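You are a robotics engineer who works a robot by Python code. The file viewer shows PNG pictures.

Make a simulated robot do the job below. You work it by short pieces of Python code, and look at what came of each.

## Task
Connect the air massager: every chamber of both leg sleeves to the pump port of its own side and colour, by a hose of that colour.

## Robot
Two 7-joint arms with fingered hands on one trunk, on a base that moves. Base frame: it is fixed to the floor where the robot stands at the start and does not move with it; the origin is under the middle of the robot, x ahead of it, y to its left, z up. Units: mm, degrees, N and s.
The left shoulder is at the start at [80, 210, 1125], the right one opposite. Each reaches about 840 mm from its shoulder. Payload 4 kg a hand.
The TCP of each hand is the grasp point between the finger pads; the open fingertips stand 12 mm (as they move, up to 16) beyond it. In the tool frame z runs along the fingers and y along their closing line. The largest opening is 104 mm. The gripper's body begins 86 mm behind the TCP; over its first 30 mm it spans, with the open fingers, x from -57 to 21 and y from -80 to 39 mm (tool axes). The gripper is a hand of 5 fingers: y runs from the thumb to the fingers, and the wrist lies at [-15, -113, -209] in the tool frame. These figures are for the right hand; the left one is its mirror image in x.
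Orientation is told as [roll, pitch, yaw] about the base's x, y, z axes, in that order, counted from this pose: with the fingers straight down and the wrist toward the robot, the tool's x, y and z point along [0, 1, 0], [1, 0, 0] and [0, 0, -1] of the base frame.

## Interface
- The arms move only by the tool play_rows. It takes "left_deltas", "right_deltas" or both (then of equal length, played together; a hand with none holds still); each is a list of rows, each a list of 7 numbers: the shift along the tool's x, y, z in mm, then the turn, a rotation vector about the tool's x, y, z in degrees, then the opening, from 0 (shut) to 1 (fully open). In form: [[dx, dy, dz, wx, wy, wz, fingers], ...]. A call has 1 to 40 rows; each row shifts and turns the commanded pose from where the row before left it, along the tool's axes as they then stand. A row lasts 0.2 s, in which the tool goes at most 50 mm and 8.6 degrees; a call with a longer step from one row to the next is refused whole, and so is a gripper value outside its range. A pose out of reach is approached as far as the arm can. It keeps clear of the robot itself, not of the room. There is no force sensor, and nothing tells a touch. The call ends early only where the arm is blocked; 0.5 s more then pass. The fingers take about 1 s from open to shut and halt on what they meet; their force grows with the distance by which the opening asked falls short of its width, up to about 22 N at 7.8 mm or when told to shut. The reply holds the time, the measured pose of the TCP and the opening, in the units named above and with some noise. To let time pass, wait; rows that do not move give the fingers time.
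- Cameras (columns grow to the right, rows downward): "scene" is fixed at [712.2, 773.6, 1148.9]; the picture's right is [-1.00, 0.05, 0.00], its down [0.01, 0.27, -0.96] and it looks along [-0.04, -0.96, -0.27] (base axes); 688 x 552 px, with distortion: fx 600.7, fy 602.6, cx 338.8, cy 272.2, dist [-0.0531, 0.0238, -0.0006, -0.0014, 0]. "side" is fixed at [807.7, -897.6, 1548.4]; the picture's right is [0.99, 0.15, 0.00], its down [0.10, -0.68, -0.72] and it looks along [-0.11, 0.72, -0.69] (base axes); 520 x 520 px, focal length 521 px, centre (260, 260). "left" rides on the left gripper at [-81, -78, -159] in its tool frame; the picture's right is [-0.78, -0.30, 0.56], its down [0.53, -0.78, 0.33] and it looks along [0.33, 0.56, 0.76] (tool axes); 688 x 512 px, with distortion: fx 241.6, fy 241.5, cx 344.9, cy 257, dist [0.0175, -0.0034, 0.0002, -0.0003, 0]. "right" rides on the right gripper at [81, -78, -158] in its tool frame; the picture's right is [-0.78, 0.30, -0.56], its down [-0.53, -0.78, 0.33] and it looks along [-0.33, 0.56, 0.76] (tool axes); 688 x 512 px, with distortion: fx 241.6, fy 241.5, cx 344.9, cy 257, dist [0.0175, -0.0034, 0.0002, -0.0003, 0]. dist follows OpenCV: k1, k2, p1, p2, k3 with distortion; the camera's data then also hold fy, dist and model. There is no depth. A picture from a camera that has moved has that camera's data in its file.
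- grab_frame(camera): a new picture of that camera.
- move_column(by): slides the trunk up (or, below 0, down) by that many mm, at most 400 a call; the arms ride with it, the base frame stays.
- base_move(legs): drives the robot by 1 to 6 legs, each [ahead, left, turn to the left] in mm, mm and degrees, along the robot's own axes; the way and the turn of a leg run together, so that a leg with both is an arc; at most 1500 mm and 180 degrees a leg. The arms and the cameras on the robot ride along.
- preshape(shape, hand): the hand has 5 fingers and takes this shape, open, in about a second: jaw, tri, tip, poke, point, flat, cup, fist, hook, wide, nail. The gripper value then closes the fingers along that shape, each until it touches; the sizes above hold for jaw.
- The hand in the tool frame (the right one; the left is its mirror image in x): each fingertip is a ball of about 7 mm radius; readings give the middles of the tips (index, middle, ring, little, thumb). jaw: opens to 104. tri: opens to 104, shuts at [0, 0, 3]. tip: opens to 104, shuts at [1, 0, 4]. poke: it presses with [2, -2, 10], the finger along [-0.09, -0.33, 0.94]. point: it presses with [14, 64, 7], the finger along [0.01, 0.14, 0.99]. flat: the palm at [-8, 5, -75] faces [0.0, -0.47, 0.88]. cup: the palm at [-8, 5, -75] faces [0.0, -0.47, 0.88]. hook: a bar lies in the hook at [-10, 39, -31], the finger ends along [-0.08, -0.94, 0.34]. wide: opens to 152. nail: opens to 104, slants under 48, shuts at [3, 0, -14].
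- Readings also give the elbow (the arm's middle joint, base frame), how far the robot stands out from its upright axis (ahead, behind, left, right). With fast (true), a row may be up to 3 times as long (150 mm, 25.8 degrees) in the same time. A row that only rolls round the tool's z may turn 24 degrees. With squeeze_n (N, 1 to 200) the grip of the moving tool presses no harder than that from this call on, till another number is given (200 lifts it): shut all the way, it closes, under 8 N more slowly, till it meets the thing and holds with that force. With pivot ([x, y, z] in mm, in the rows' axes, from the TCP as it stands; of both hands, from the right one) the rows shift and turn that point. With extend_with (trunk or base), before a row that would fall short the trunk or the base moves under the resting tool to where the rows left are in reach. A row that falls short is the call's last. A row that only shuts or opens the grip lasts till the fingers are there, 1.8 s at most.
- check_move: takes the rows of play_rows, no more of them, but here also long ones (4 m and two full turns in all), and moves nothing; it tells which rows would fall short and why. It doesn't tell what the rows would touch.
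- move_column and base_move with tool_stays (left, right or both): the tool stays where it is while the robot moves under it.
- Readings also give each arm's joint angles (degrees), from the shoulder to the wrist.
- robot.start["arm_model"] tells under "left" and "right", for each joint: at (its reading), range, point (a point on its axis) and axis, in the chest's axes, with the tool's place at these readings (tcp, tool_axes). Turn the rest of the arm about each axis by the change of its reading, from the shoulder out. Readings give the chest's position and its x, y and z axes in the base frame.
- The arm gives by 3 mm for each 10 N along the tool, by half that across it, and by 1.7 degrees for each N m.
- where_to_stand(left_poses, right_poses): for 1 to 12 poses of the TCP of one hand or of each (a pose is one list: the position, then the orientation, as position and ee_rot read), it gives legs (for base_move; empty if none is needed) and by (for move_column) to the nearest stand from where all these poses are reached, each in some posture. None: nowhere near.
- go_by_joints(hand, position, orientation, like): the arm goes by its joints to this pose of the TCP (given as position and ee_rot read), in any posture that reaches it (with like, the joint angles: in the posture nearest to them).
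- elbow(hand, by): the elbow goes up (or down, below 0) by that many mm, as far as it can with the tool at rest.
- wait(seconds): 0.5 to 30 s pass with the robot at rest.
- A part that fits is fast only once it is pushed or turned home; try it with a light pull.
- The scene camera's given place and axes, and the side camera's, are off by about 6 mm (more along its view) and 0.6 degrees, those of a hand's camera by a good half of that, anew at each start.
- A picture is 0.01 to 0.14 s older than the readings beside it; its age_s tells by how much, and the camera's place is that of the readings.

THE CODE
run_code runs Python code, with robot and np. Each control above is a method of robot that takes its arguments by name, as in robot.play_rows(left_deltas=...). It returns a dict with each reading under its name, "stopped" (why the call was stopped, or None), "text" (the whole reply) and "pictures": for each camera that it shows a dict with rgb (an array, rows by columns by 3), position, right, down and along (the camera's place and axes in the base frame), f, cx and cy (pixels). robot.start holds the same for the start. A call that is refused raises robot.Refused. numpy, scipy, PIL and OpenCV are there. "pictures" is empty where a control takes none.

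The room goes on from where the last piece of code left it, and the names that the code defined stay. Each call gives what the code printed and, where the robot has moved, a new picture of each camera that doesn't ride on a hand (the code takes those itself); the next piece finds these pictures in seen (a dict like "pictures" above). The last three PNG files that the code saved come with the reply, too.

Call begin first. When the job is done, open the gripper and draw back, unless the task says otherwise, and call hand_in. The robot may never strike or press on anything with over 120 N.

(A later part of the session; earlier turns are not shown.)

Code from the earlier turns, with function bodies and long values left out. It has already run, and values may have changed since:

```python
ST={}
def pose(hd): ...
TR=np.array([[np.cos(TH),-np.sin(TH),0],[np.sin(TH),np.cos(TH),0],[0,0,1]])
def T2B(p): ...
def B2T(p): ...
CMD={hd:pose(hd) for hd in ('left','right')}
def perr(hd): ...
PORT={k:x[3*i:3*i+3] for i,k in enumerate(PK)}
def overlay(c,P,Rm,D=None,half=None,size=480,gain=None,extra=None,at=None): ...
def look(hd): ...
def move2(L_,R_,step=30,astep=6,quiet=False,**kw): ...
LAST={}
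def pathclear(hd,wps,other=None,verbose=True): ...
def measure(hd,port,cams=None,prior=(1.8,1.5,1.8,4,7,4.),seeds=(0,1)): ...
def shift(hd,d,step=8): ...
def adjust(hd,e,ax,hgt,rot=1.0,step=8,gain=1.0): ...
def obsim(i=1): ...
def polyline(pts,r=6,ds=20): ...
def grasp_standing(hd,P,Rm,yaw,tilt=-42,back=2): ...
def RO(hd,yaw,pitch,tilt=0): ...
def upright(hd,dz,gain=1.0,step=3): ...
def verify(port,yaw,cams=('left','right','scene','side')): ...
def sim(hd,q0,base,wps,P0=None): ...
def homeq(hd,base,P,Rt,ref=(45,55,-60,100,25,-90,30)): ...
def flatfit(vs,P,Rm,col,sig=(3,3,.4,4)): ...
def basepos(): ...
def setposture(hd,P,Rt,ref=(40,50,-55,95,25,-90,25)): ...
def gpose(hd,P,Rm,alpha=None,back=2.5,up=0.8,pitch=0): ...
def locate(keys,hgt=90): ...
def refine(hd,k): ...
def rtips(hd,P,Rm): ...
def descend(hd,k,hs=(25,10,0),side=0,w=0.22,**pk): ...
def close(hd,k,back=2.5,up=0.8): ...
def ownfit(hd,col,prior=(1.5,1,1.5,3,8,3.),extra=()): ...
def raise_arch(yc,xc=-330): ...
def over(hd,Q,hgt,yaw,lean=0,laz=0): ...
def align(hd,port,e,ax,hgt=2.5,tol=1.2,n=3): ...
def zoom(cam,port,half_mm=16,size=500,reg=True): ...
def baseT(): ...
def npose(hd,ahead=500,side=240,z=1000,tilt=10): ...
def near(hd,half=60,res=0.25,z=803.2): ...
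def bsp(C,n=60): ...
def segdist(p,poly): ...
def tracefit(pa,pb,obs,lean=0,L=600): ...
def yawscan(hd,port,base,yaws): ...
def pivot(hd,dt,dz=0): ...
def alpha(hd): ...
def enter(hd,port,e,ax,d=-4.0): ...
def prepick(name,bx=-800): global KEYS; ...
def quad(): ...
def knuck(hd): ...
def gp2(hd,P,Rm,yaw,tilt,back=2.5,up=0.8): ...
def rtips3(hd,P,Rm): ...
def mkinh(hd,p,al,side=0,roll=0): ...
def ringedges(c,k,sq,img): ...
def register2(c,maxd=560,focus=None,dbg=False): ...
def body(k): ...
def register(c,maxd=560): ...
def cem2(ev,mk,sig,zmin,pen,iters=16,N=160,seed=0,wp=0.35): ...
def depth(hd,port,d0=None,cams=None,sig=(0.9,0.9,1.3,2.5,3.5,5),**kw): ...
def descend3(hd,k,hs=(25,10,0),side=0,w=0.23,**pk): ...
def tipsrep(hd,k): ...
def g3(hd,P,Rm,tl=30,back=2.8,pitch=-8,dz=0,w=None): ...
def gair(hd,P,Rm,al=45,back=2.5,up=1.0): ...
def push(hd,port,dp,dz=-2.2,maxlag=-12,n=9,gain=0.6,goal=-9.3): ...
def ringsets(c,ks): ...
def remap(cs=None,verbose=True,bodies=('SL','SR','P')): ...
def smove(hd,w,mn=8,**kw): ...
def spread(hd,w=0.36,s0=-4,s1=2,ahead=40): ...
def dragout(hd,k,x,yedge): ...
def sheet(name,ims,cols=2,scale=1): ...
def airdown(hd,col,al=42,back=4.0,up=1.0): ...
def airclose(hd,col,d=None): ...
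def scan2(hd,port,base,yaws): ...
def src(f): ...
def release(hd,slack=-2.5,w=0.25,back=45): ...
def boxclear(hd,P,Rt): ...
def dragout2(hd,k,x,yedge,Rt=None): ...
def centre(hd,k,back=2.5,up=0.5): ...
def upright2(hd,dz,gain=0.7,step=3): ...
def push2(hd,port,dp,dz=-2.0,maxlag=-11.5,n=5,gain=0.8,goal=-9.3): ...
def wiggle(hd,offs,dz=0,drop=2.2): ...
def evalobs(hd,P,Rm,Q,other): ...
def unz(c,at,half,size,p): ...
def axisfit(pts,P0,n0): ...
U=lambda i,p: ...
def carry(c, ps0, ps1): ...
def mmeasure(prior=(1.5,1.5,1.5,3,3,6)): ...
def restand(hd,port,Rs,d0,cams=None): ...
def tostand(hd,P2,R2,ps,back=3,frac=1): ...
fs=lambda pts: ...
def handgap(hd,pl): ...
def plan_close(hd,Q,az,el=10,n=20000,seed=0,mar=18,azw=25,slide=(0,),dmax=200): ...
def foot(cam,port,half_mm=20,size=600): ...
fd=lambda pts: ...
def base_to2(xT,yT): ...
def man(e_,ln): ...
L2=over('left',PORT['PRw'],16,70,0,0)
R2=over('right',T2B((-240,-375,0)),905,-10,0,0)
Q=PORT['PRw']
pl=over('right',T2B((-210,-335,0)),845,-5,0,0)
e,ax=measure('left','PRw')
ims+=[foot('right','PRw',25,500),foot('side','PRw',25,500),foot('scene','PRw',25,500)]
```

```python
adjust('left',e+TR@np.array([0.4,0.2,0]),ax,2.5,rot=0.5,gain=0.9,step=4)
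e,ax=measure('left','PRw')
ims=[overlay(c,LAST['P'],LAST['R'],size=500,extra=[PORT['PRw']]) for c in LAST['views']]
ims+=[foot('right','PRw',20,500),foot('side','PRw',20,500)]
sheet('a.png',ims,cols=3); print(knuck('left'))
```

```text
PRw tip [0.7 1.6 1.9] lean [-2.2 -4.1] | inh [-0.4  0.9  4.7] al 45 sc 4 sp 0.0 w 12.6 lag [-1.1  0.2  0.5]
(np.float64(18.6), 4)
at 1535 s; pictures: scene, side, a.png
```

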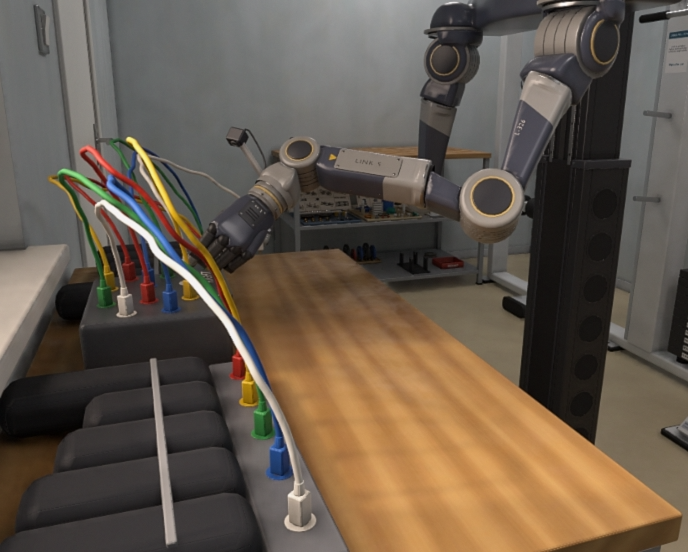

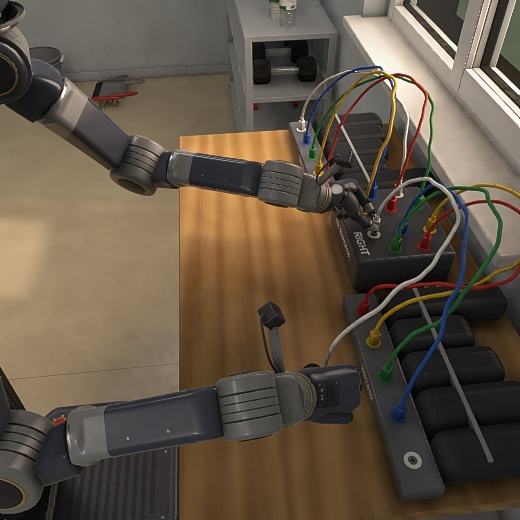

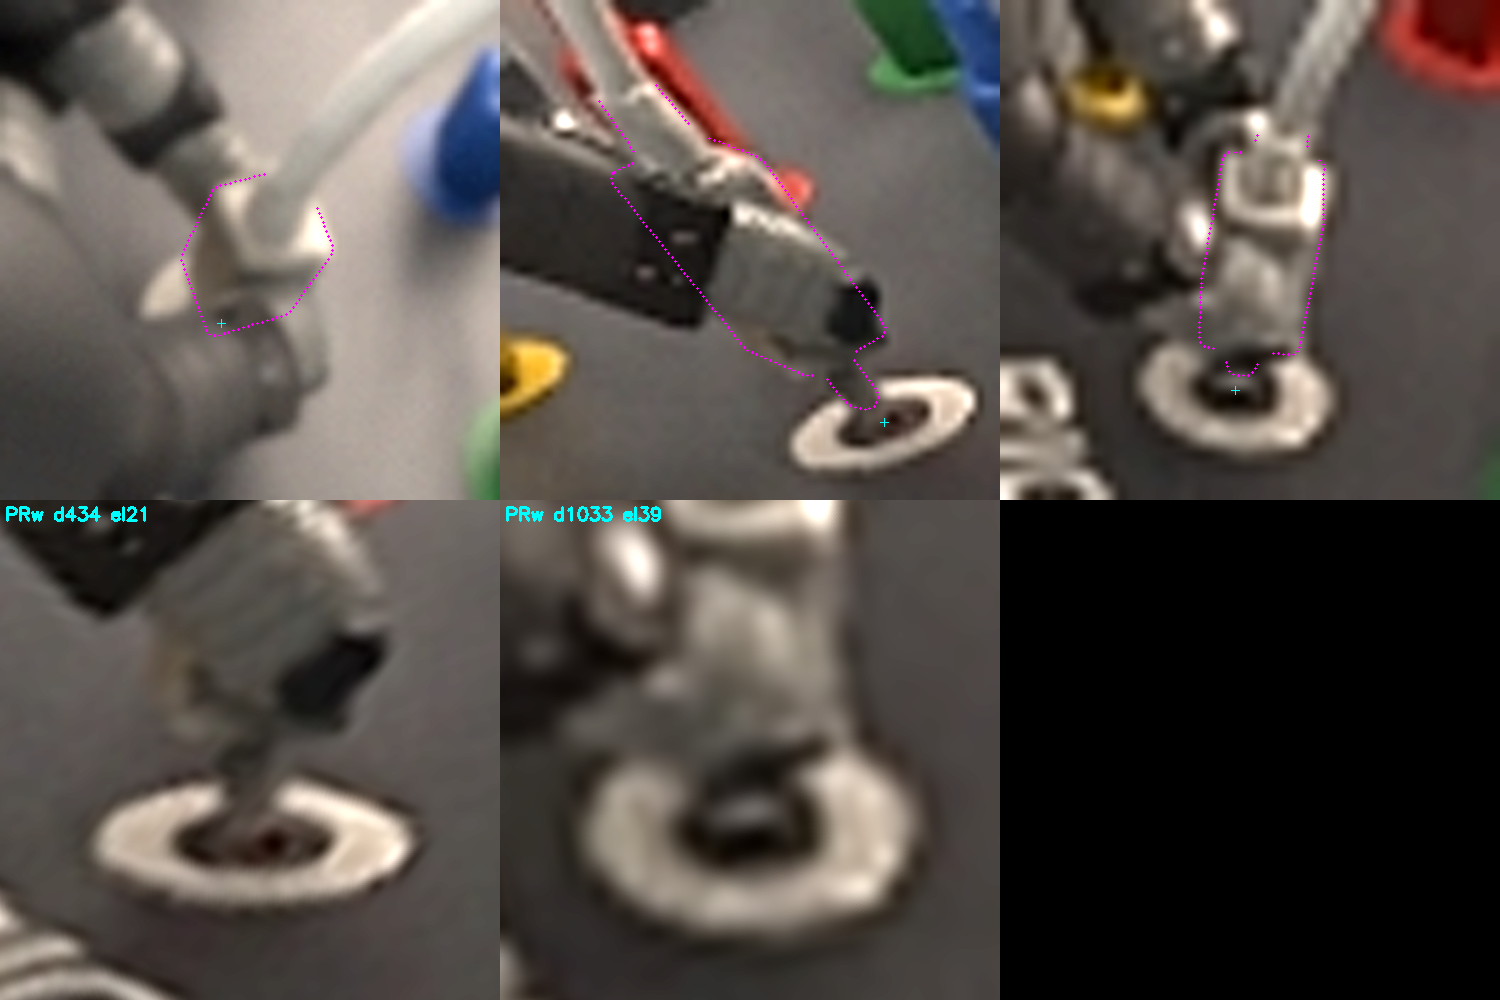

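```python
e2,ax2=man((0.3,1.1,2.0),(-1,-3))
dp=enter('left','PRw',e2,ax2,d=-4.5)
ims=[overlay(c,LAST['P'],LAST['R'],size=500,extra=[PORT['PRw']]) for c in LAST['views']]
ims+=[foot('right','PRw',20,500),foot('side','PRw',20,500)]
sheet('a.png',ims,cols=3); print(knuck('left'))
```

```text
PRw depth -1.2 lean [ 1.5 -1.6] off [ 0.2 -0.1] sc 0 cmd z 906.8 lag [-1.7  1.9 -1.4] inh [-1.3  2.7  3.1] al 42 knuck 13.1
(np.float64(13.1), 4)
at 1537 s; pictures: scene, side, a.png
```

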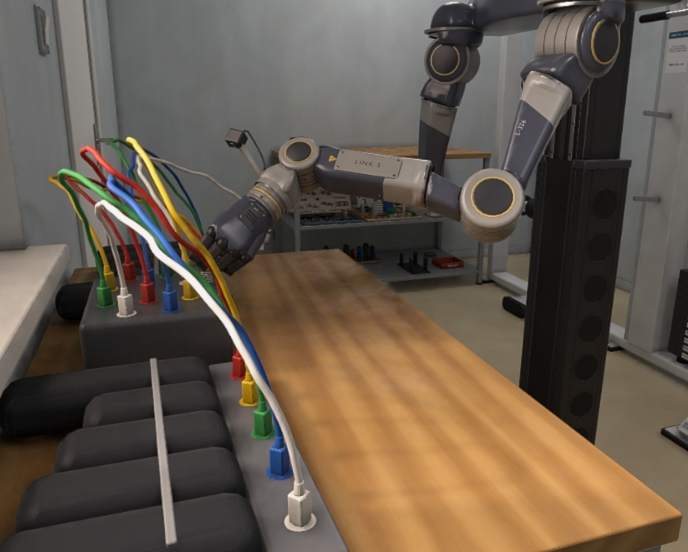

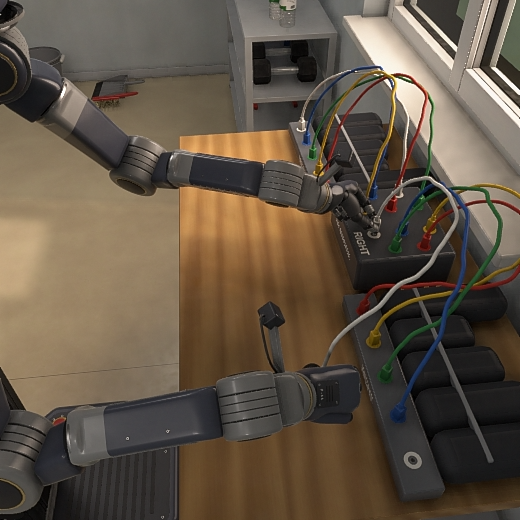

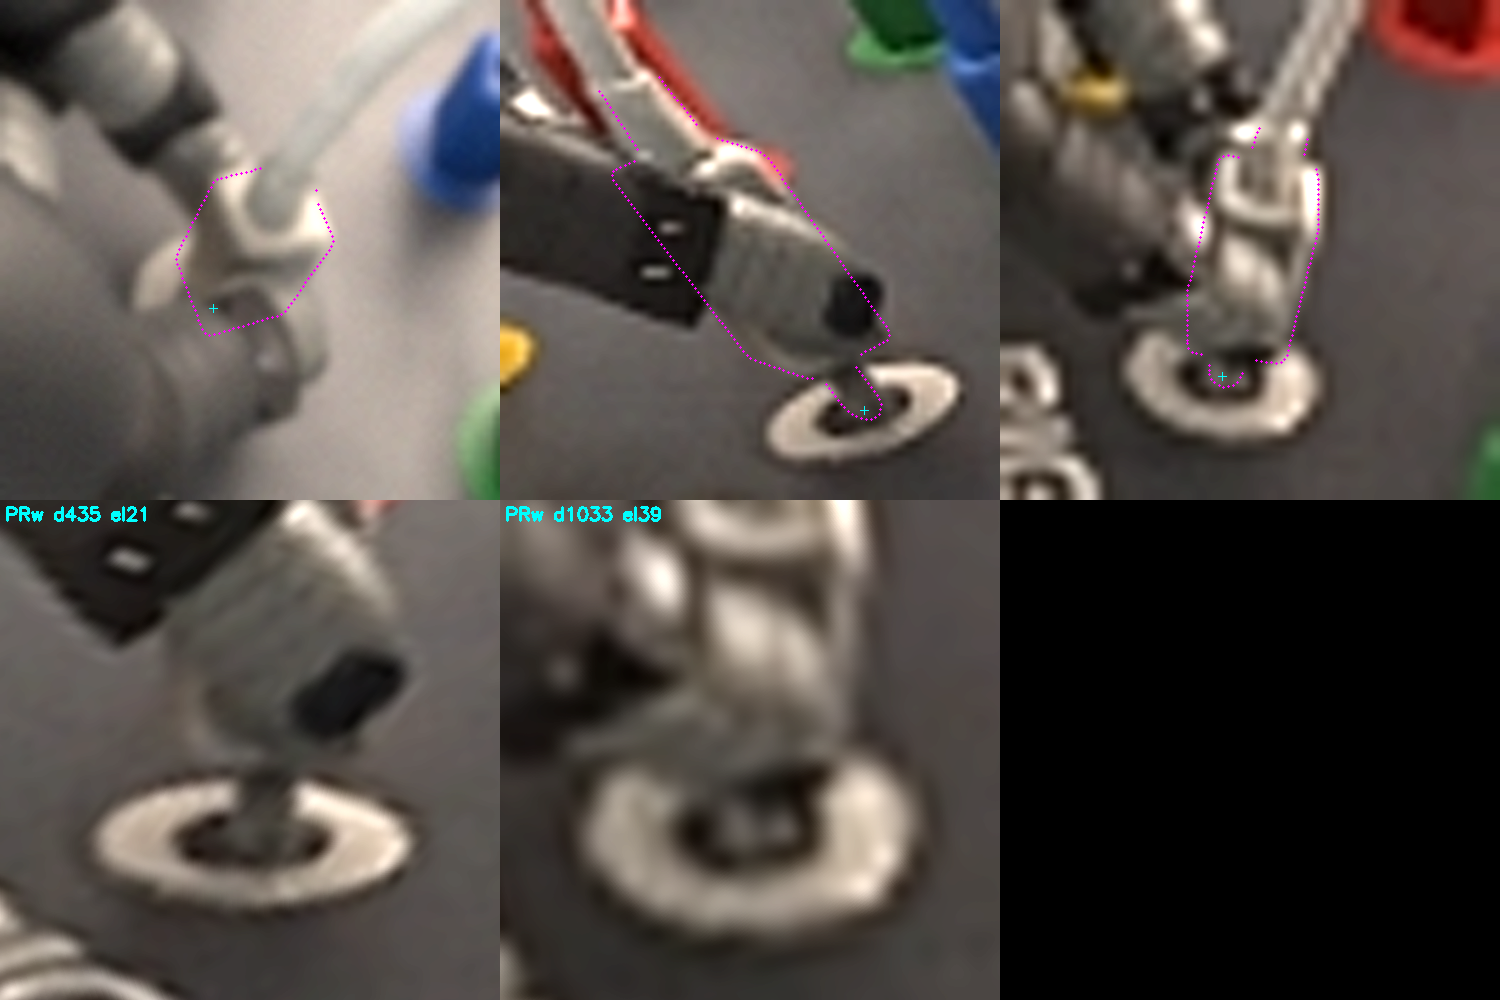

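```python
shift('left',TR@np.array([-0.7,0,-1.5]),step=2)
dp=depth('left','PRw',sig=(1,1,1.8,2.5,3.5,5))
ims=[overlay(c,LAST['P'],LAST['R'],size=500,extra=[PORT['PRw']]) for c in LAST['views']]
ims+=[foot('right','PRw',20,500),foot('side','PRw',20,500)]
sheet('a.png',ims,cols=3); print(B2T(pose('left')[0]).round(1))
```

```text
PRw depth -0.2 lean [-0.5 -0.8] off [0.7 0.4] sc 3 cmd z 905.3 lag [-1.7  1.3 -3.6] inh [-2.6  2.3  3.7] al 44 knuck 13.9
[-54.3 -39.3 908.9]
at 1538 s; pictures: scene, side, a.png
```

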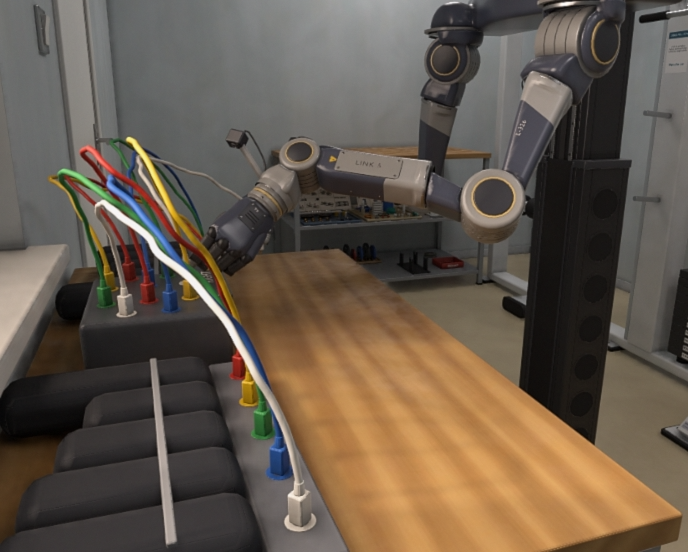

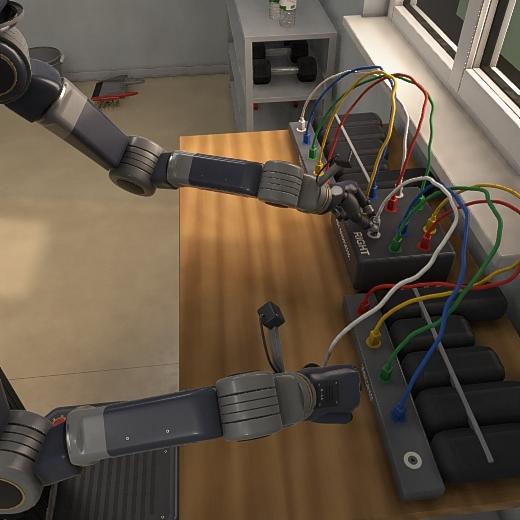

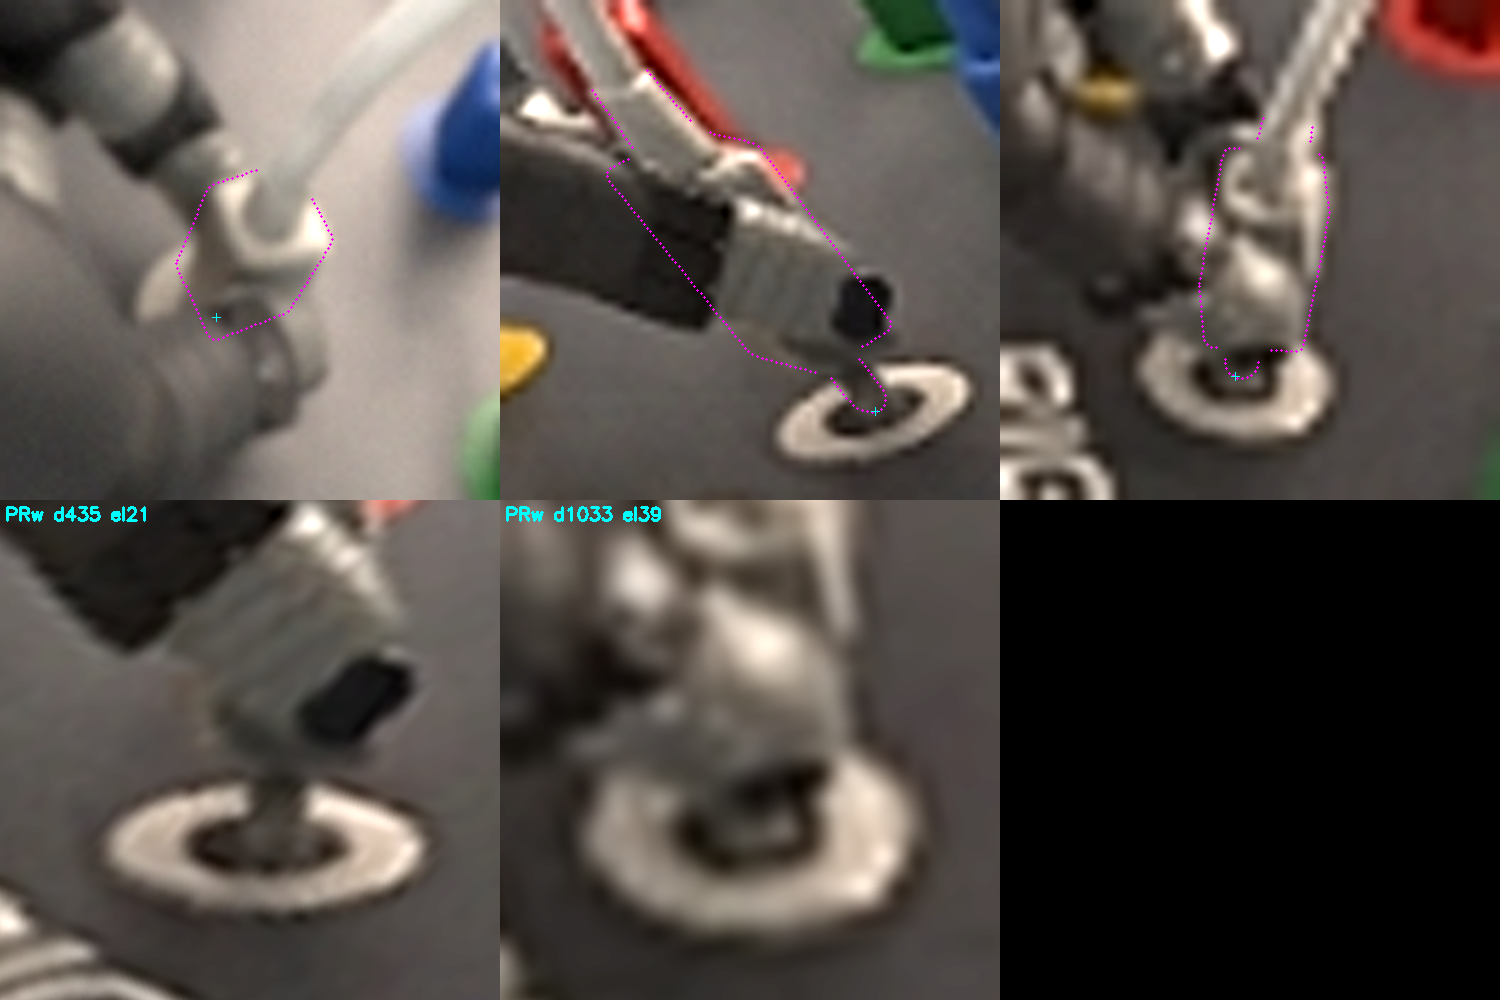

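```python
shift('left',TR@np.array([0,0,5.0]),step=3)
shift('left',TR@np.array([-0.8,-0.3,0]),step=3)
print(B2T(pose('left')[0]).round(1),(perr('left')[0]@TR).round(1))
e,ax=measure('left','PRw')
ims=[overlay(c,LAST['P'],LAST['R'],size=500,extra=[PORT['PRw']]) for c in LAST['views']]
ims+=[foot('right','PRw',14,500),foot('side','PRw',14,500)]
sheet('a.png',ims,cols=3)
```

```text
[-57.  -39.1 910.5] [ 0.3  0.8 -0.2]
PRw tip [ 1.2  3.1 -0.7] lean [-5.5 -6.4] | inh [0.1 2.5 5.3] al 47 sc 0 sp 0.0 w 13.1 lag [ 0.3  0.8 -0.2]
at 1543 s; pictures: scene, side, a.png
```

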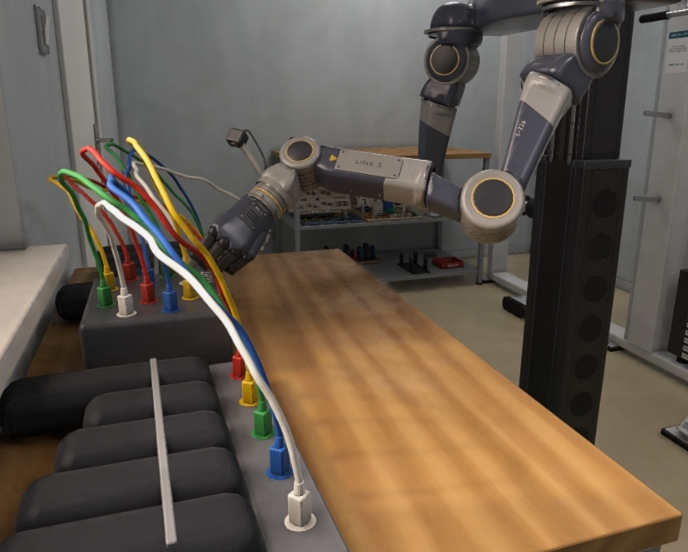

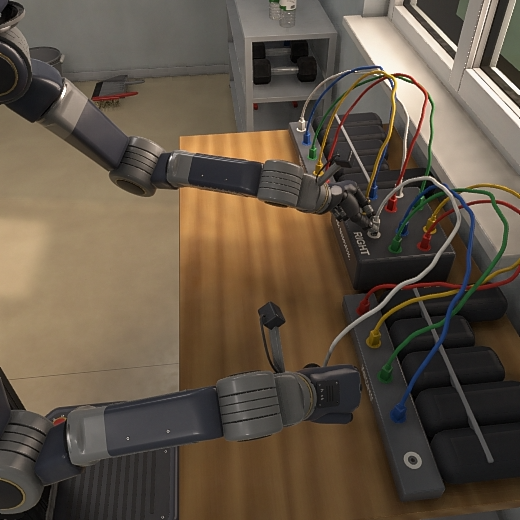

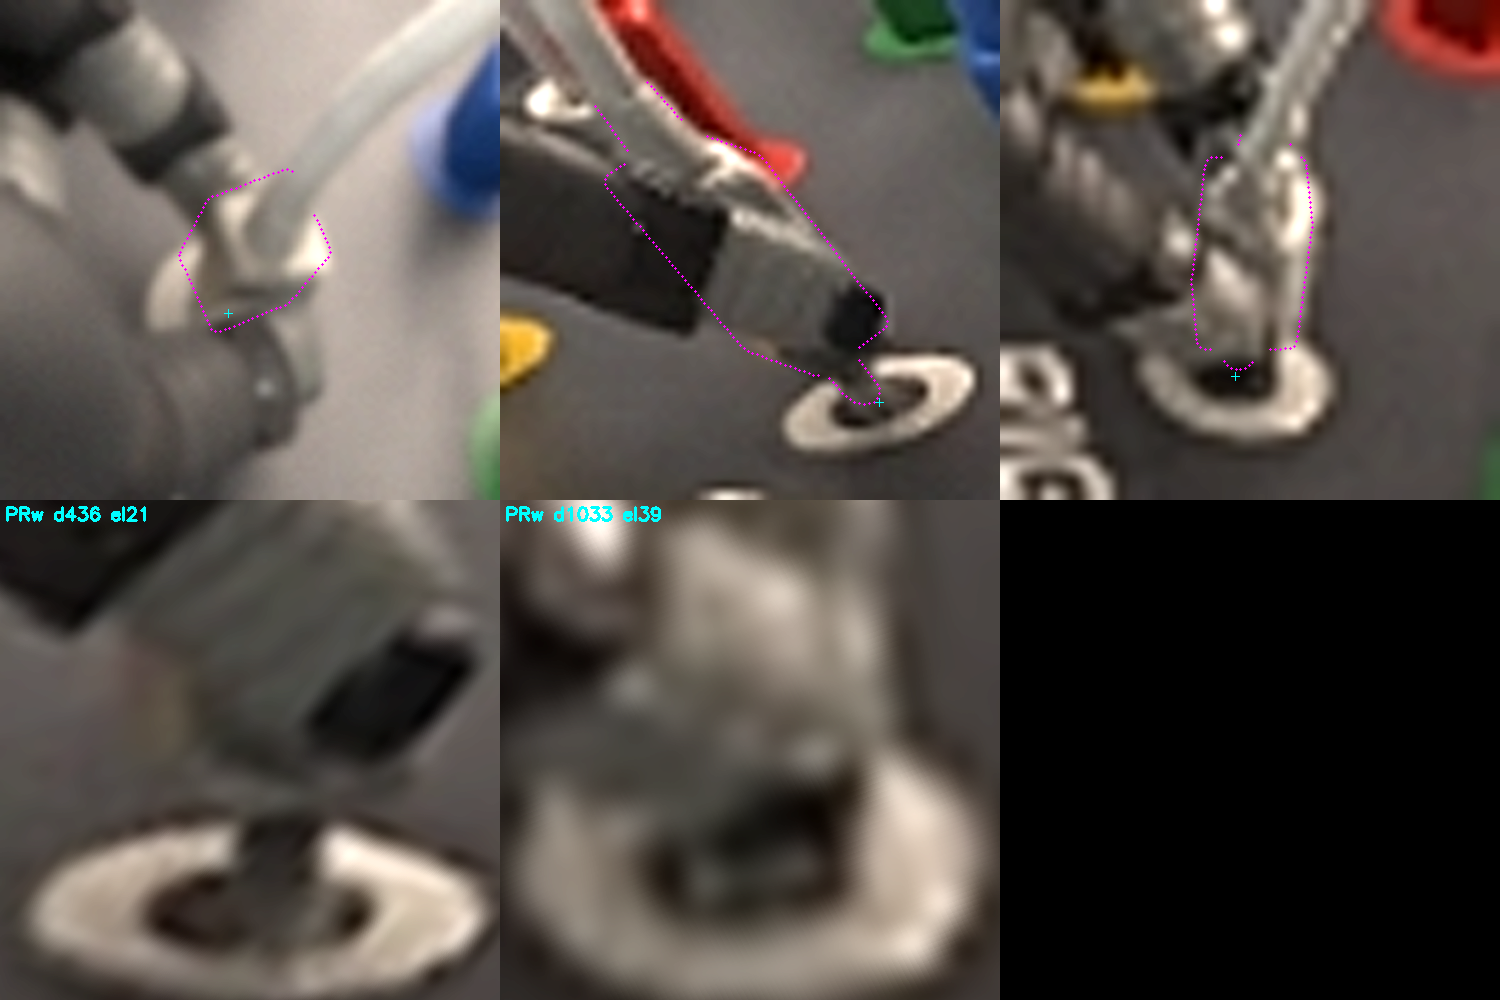

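```python
shift('left',TR@np.array([0,0,4.5]),step=3)
print(B2T(pose('left')[0]).round(1),(perr('left')[0]@TR).round(1),ST['left_fingertips'][0],ST['left_fingertips'][4])
e,ax=measure('left','PRw')
ims=[overlay(c,LAST['P'],LAST['R'],size=500,extra=[PORT['PRw']]) for c in LAST['views']]
ims+=[foot('right','PRw',20,500),foot('side','PRw',20,500),foot('left','PRw',30,500)]
sheet('a.png',ims,cols=3)
for c in LAST['views']:
    d=(c['position']-PORT['PRw'])@TR; print(c['hand'],np.degrees(np.arctan2(d[1],d[0])).round(),np.degrees(np.arcsin(d[2]/np.linalg.norm(d))).round(),np.linalg.norm(d).round())
```

```text
[-56.4 -39.4 914.4] [-0.3  1.   0.4] [-0.4, 12.5, 2.5] [-0.6, -11.3, 3.3]
PRw tip [0.4 0.7 4. ] lean [-1.7 -2.8] | inh [-2.7  2.9  5. ] al 45 sc 1 sp 0.0 w 13.9 lag [-0.3  1.   0.4]
left -152.0 65.0 224.0
right -126.0 22.0 439.0
side -112.0 40.0 1038.0
at 1544 s; pictures: scene, side, a.png
```

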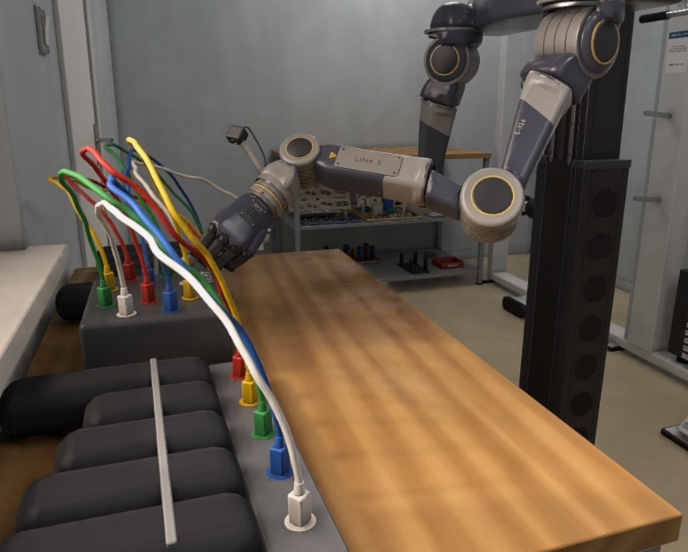

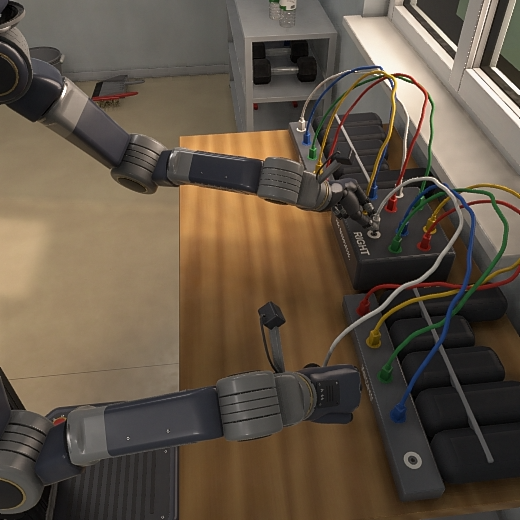

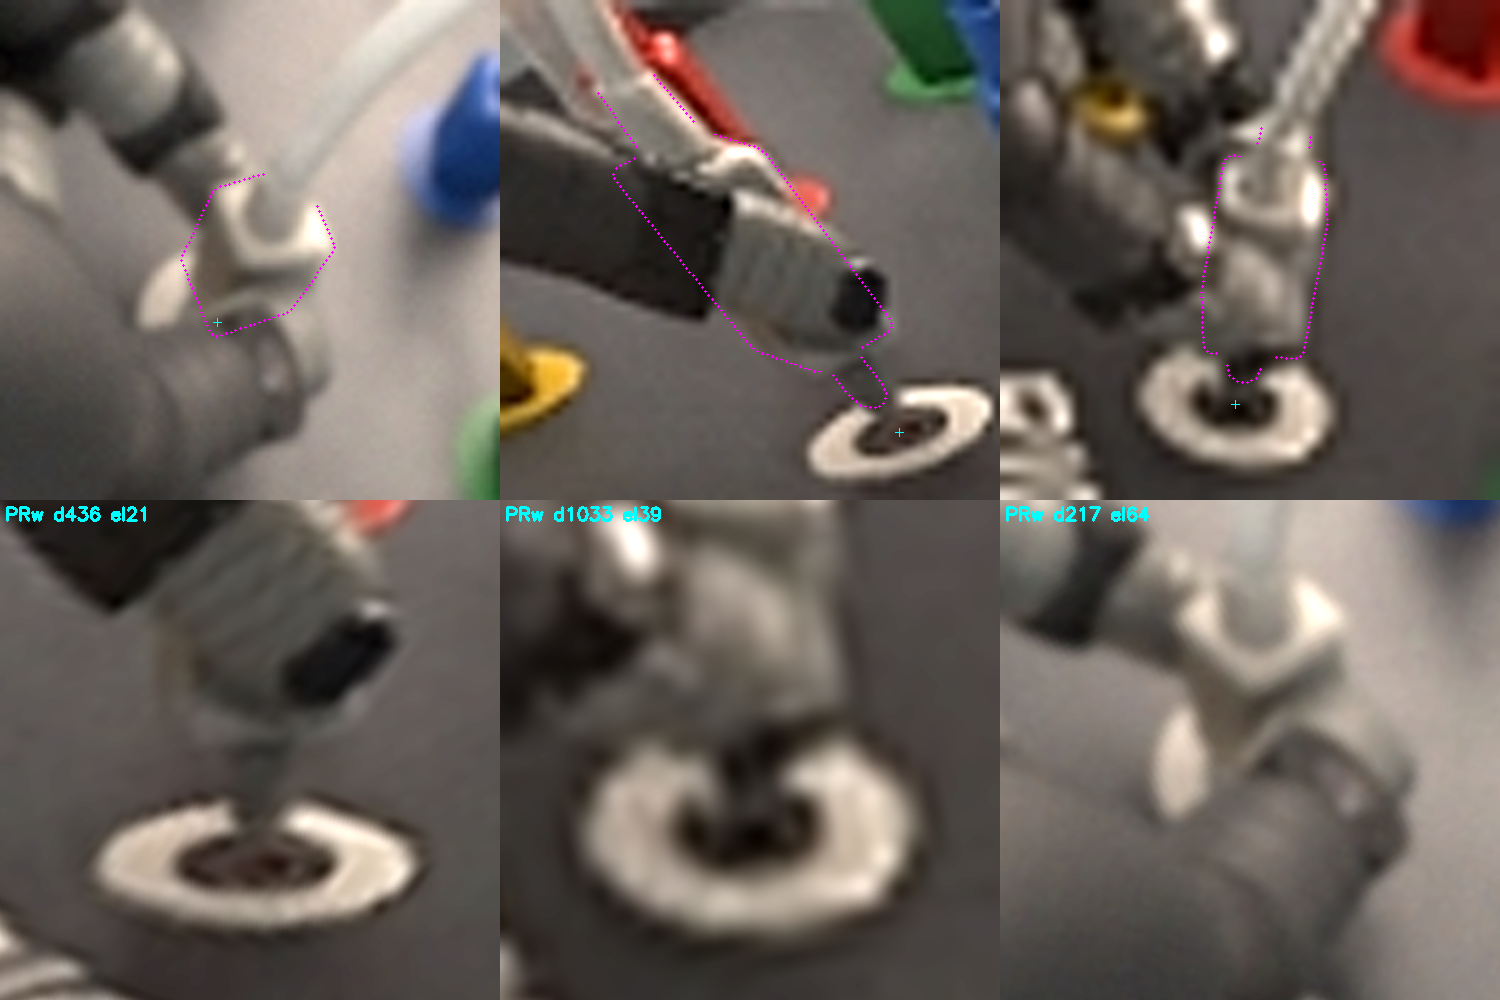

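```python
def peck(hd,P0,o,zc,up=912.5):
    shift(hd,np.r_[(P0+TR@np.array([o[0],o[1],0]))[:2],max(up,CMD[hd][0][2])]-CMD[hd][0],step=3)
    shift(hd,(0,0,zc-CMD[hd][0][2]),step=2)
    z=pose(hd)[0][2]; print(o,'T',B2T(pose(hd)[0]).round(1),'lag',(perr(hd)[0]@TR).round(1)); return z
P0=CMD['left'][0].copy()
z=peck('left',P0,(0.3,1.2),906.5,up=914)
ims=[foot('right','PRw',16,500),foot('side','PRw',16,500),foot('left','PRw',30,500)]
sheet('a.png',ims,cols=3)
```

```text
(0.3, 1.2) T [-54.6 -38.  907.7] lag [-1.8  0.9 -1.2]
at 1547 s; pictures: scene, side, a.png
```

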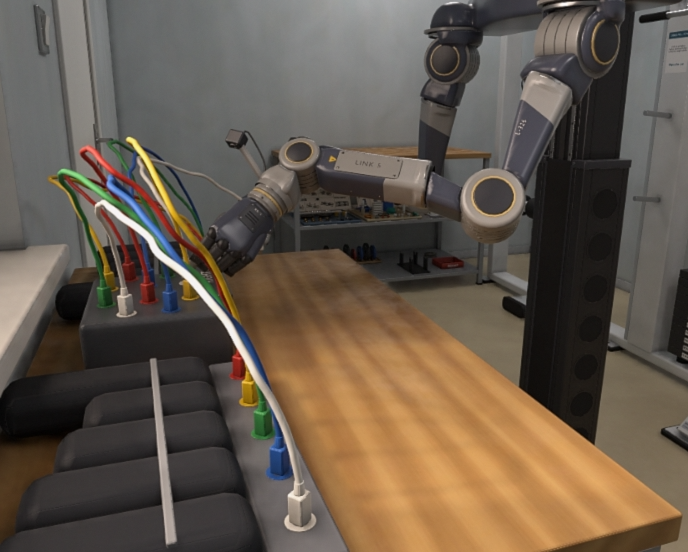

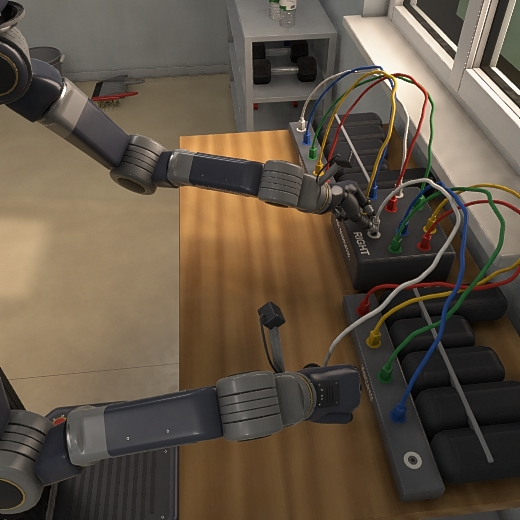

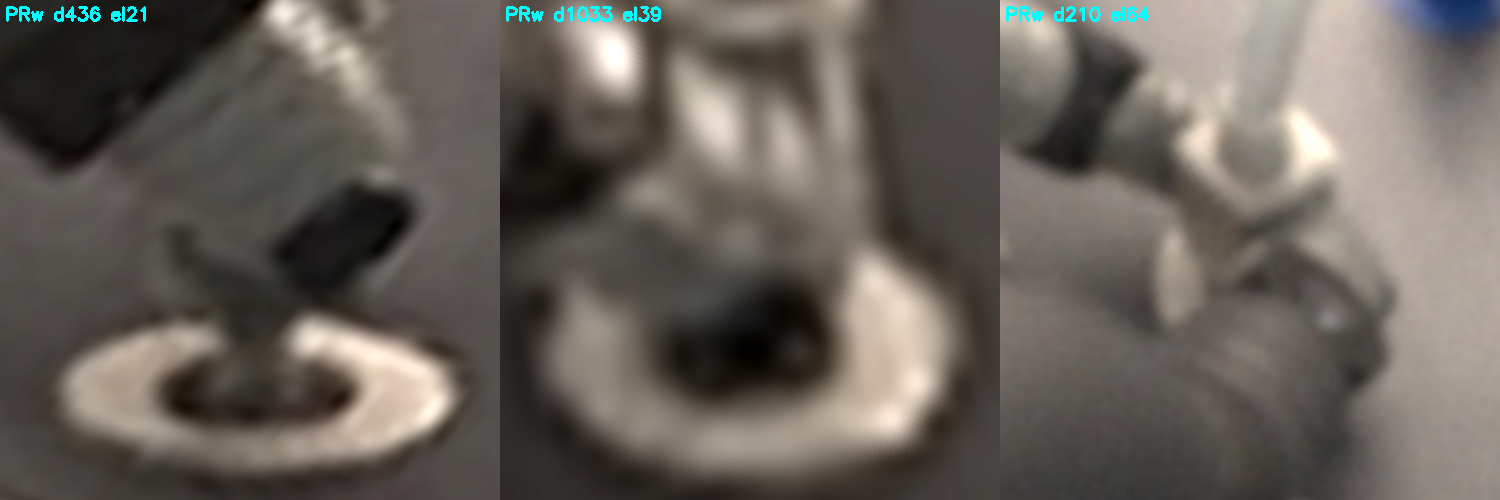

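```python
shift('left',(0,0,-2.5),step=2); print(B2T(pose('left')[0]).round(1))
dp=depth('left','PRw',sig=(1,1,2,2.5,3.5,5))
ims=[overlay(c,LAST['P'],LAST['R'],size=500,extra=[PORT['PRw']]) for c in LAST['views']]
ims+=[foot('right','PRw',20,500),foot('side','PRw',20,500)]
sheet('a.png',ims,cols=3)
```

```text
[-54.5 -39.2 906.6]
PRw depth -4.0 lean [-0.7 -1.7] off [0.2 0.3] sc 1 cmd z 904.0 lag [-1.9  2.1 -2.6] inh [-0.5  2.   4.1] al 44 knuck 11.6
at 1548 s; pictures: scene, side, a.png
```

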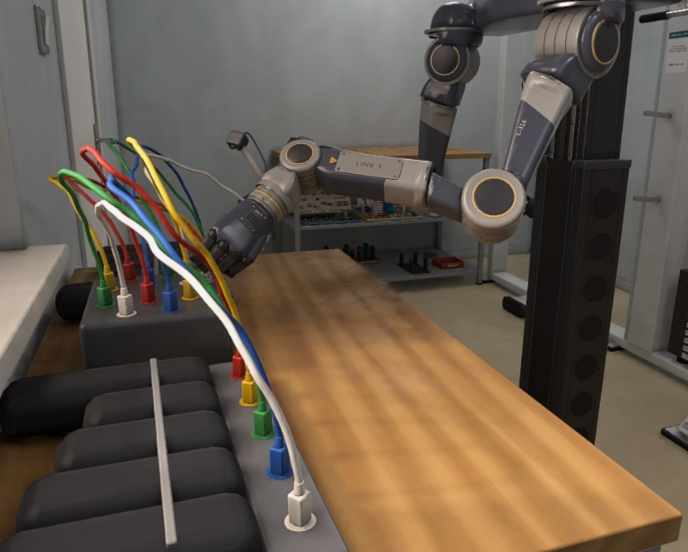

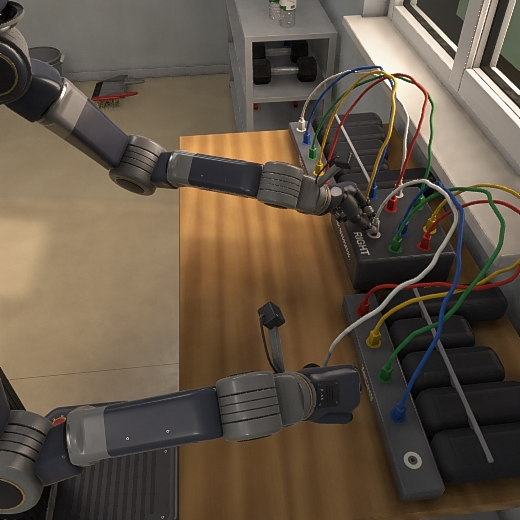

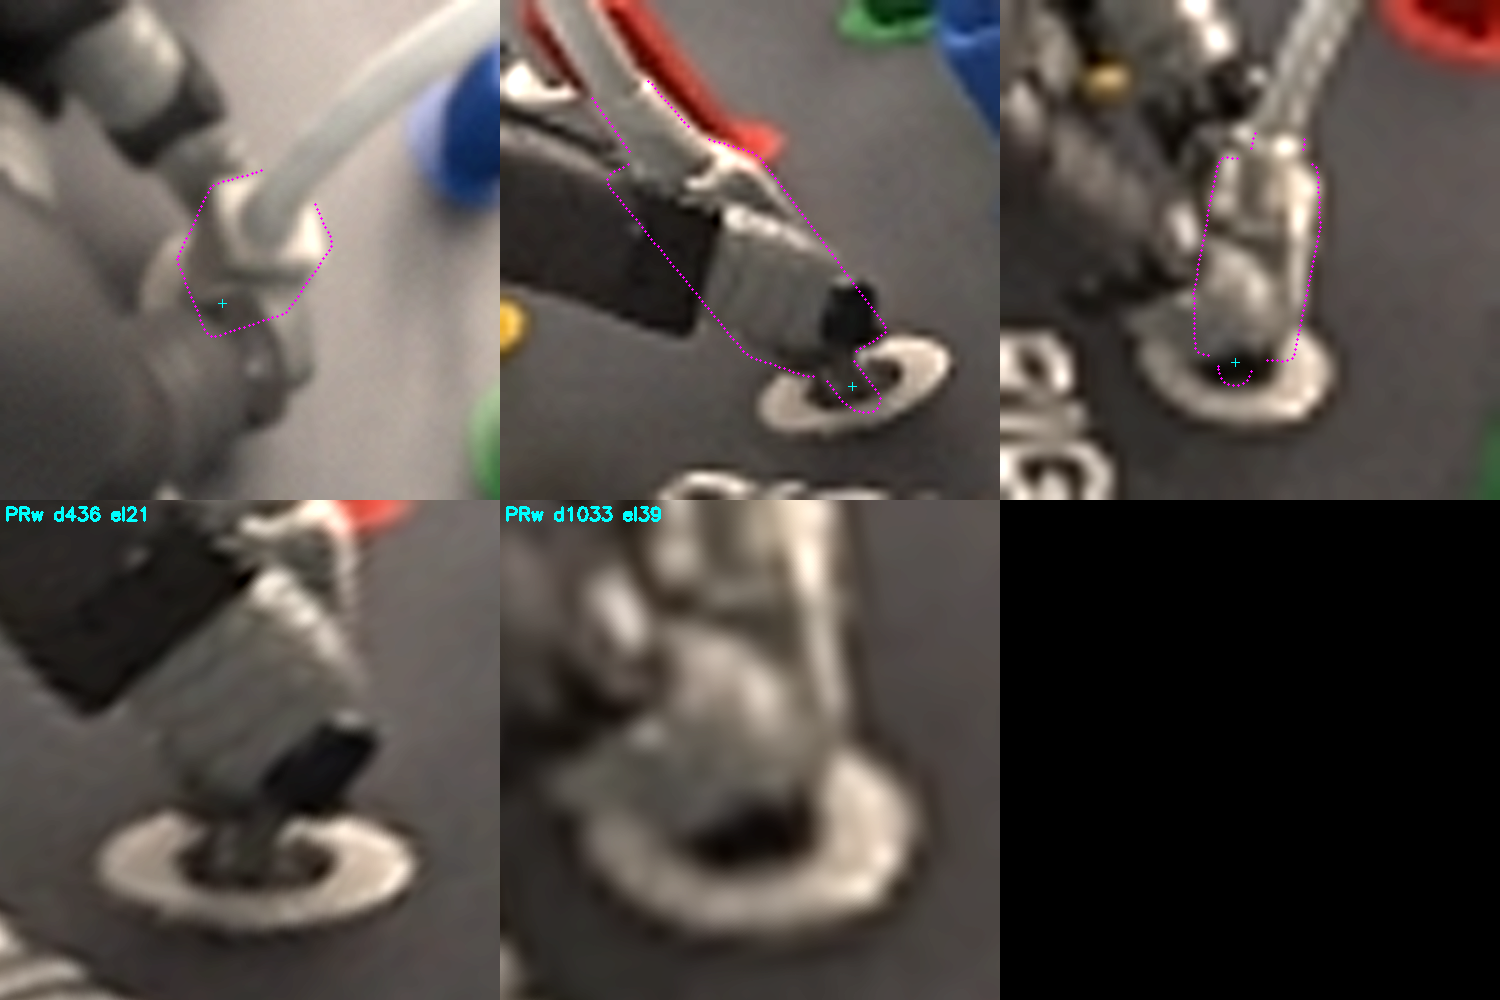

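```python
shift('left',TR@np.array([0.3,1.0,-1.0]),step=2)
dp=depth('left','PRw',sig=(1,1,2,2.5,3.5,5))
dp=push2('left','PRw',dp,n=3,maxlag=-9)
print(B2T(pose('left')[0]).round(1),ST['left_fingertips'][0],ST['left_fingertips'][4])
ims=[overlay(c,LAST['P'],LAST['R'],size=500,extra=[PORT['PRw']]) for c in LAST['views']]
ims+=[foot('right','PRw',25,500),foot('side','PRw',25,500)]
sheet('a.png',ims,cols=3)
```

```text
PRw depth -3.5 lean [-1.7 -0.4] off [-0.1  0.9] sc -1 cmd z 903.0 lag [-0.1  0.3 -2.7] inh [-3.5  0.5  4.1] al 45 knuck 10.8
PRw depth -3.8 lean [0.3 1.7] off [-0.1  0.5] sc -1 cmd z 901.1 lag [ 0.6  0.5 -3. ] inh [-3.9  0.9  2.4] al 44 knuck 8.6
PRw depth -4.9 lean [-0.7  1.3] off [0.2 0.1] sc -1 cmd z 899.1 lag [-0.3  0.6 -5. ] inh [-2.7  1.1  3.6] al 44 knuck 9.1
PRw depth -5.8 lean [0.6 1.4] off [0.4 0.4] sc -0 cmd z 897.1 lag [-0.3  0.2 -5.7] inh [-3.4 -0.4  3.7] al 43 knuck 8.1
[-55.2 -37.  902.8] [-1.8, 11.1, 2.3] [-1.7, -11.6, 1.6]
at 1552 s; pictures: scene, side, a.png
```

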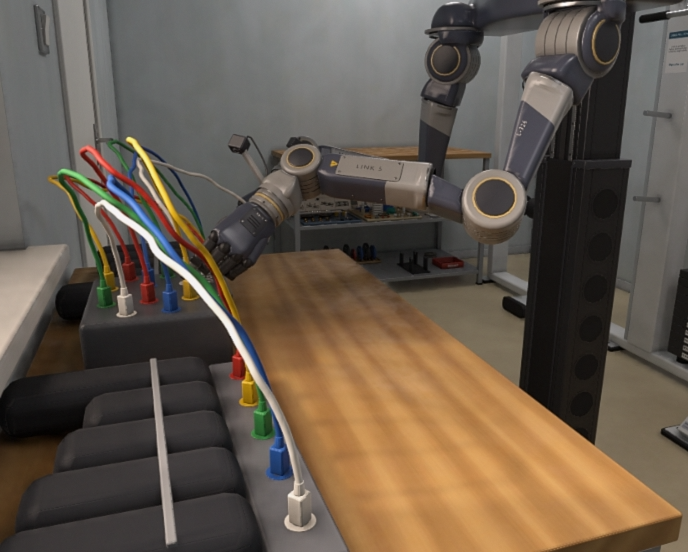

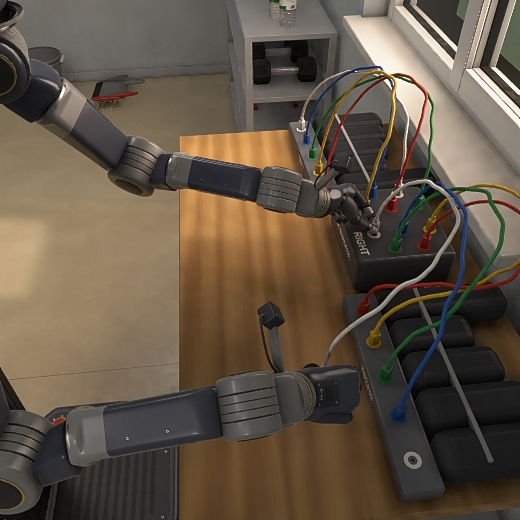

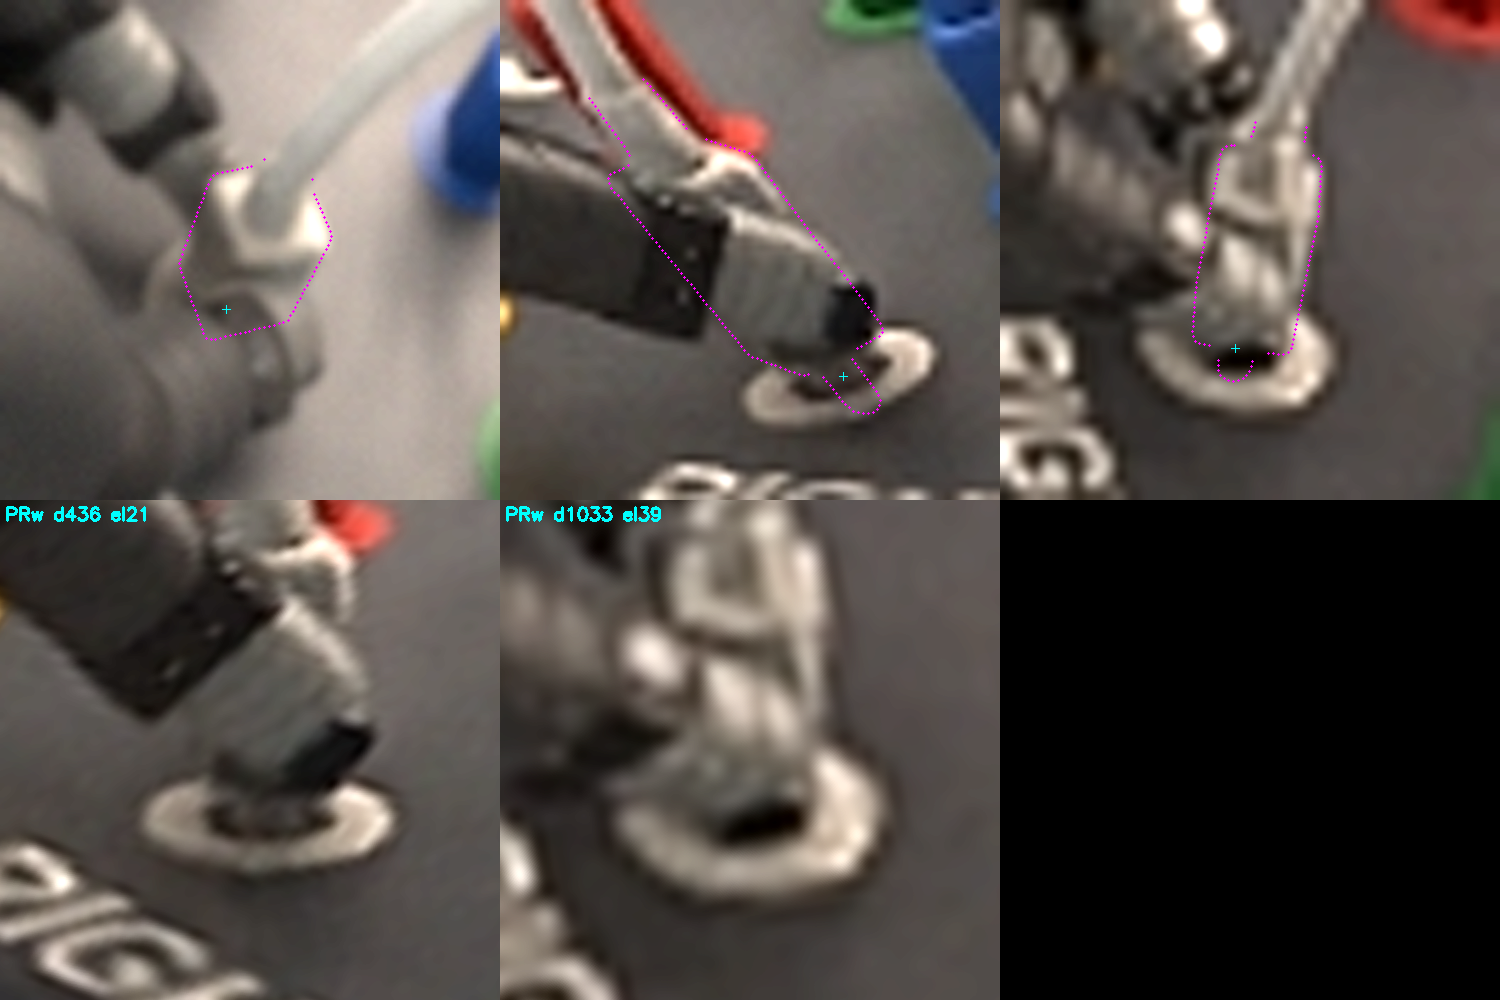

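```python
dp=push2('left','PRw',dp,n=3,maxlag=-9.5,gain=0.4)
print(B2T(pose('left')[0]).round(1),ST['left_fingertips'][0],ST['left_fingertips'][4])
ims=[overlay(c,LAST['P'],LAST['R'],size=500,extra=[PORT['PRw']]) for c in LAST['views']]
ims+=[foot('right','PRw',25,500),foot('side','PRw',25,500)]
sheet('a.png',ims,cols=3)
```

```text
PRw depth -8.4 lean [-0.  -0.2] off [-0.1 -0.2] sc -1 cmd z 895.1 lag [ 0.2 -0.1 -3.3] inh [-4.6  0.   3.2] al 43 knuck 4.2
PRw depth -10.7 lean [1. 0.] off [0.5 0.3] sc 1 cmd z 893.1 lag [-0.9 -0.6 -5.7] inh [-3.1  0.2  4.6] al 42 knuck 4.4
[-54.7 -36.4 898.8] [-1.8, 11.1, 2.3] [-1.7, -11.6, 1.6]
at 1554 s; pictures: scene, side, a.png
```

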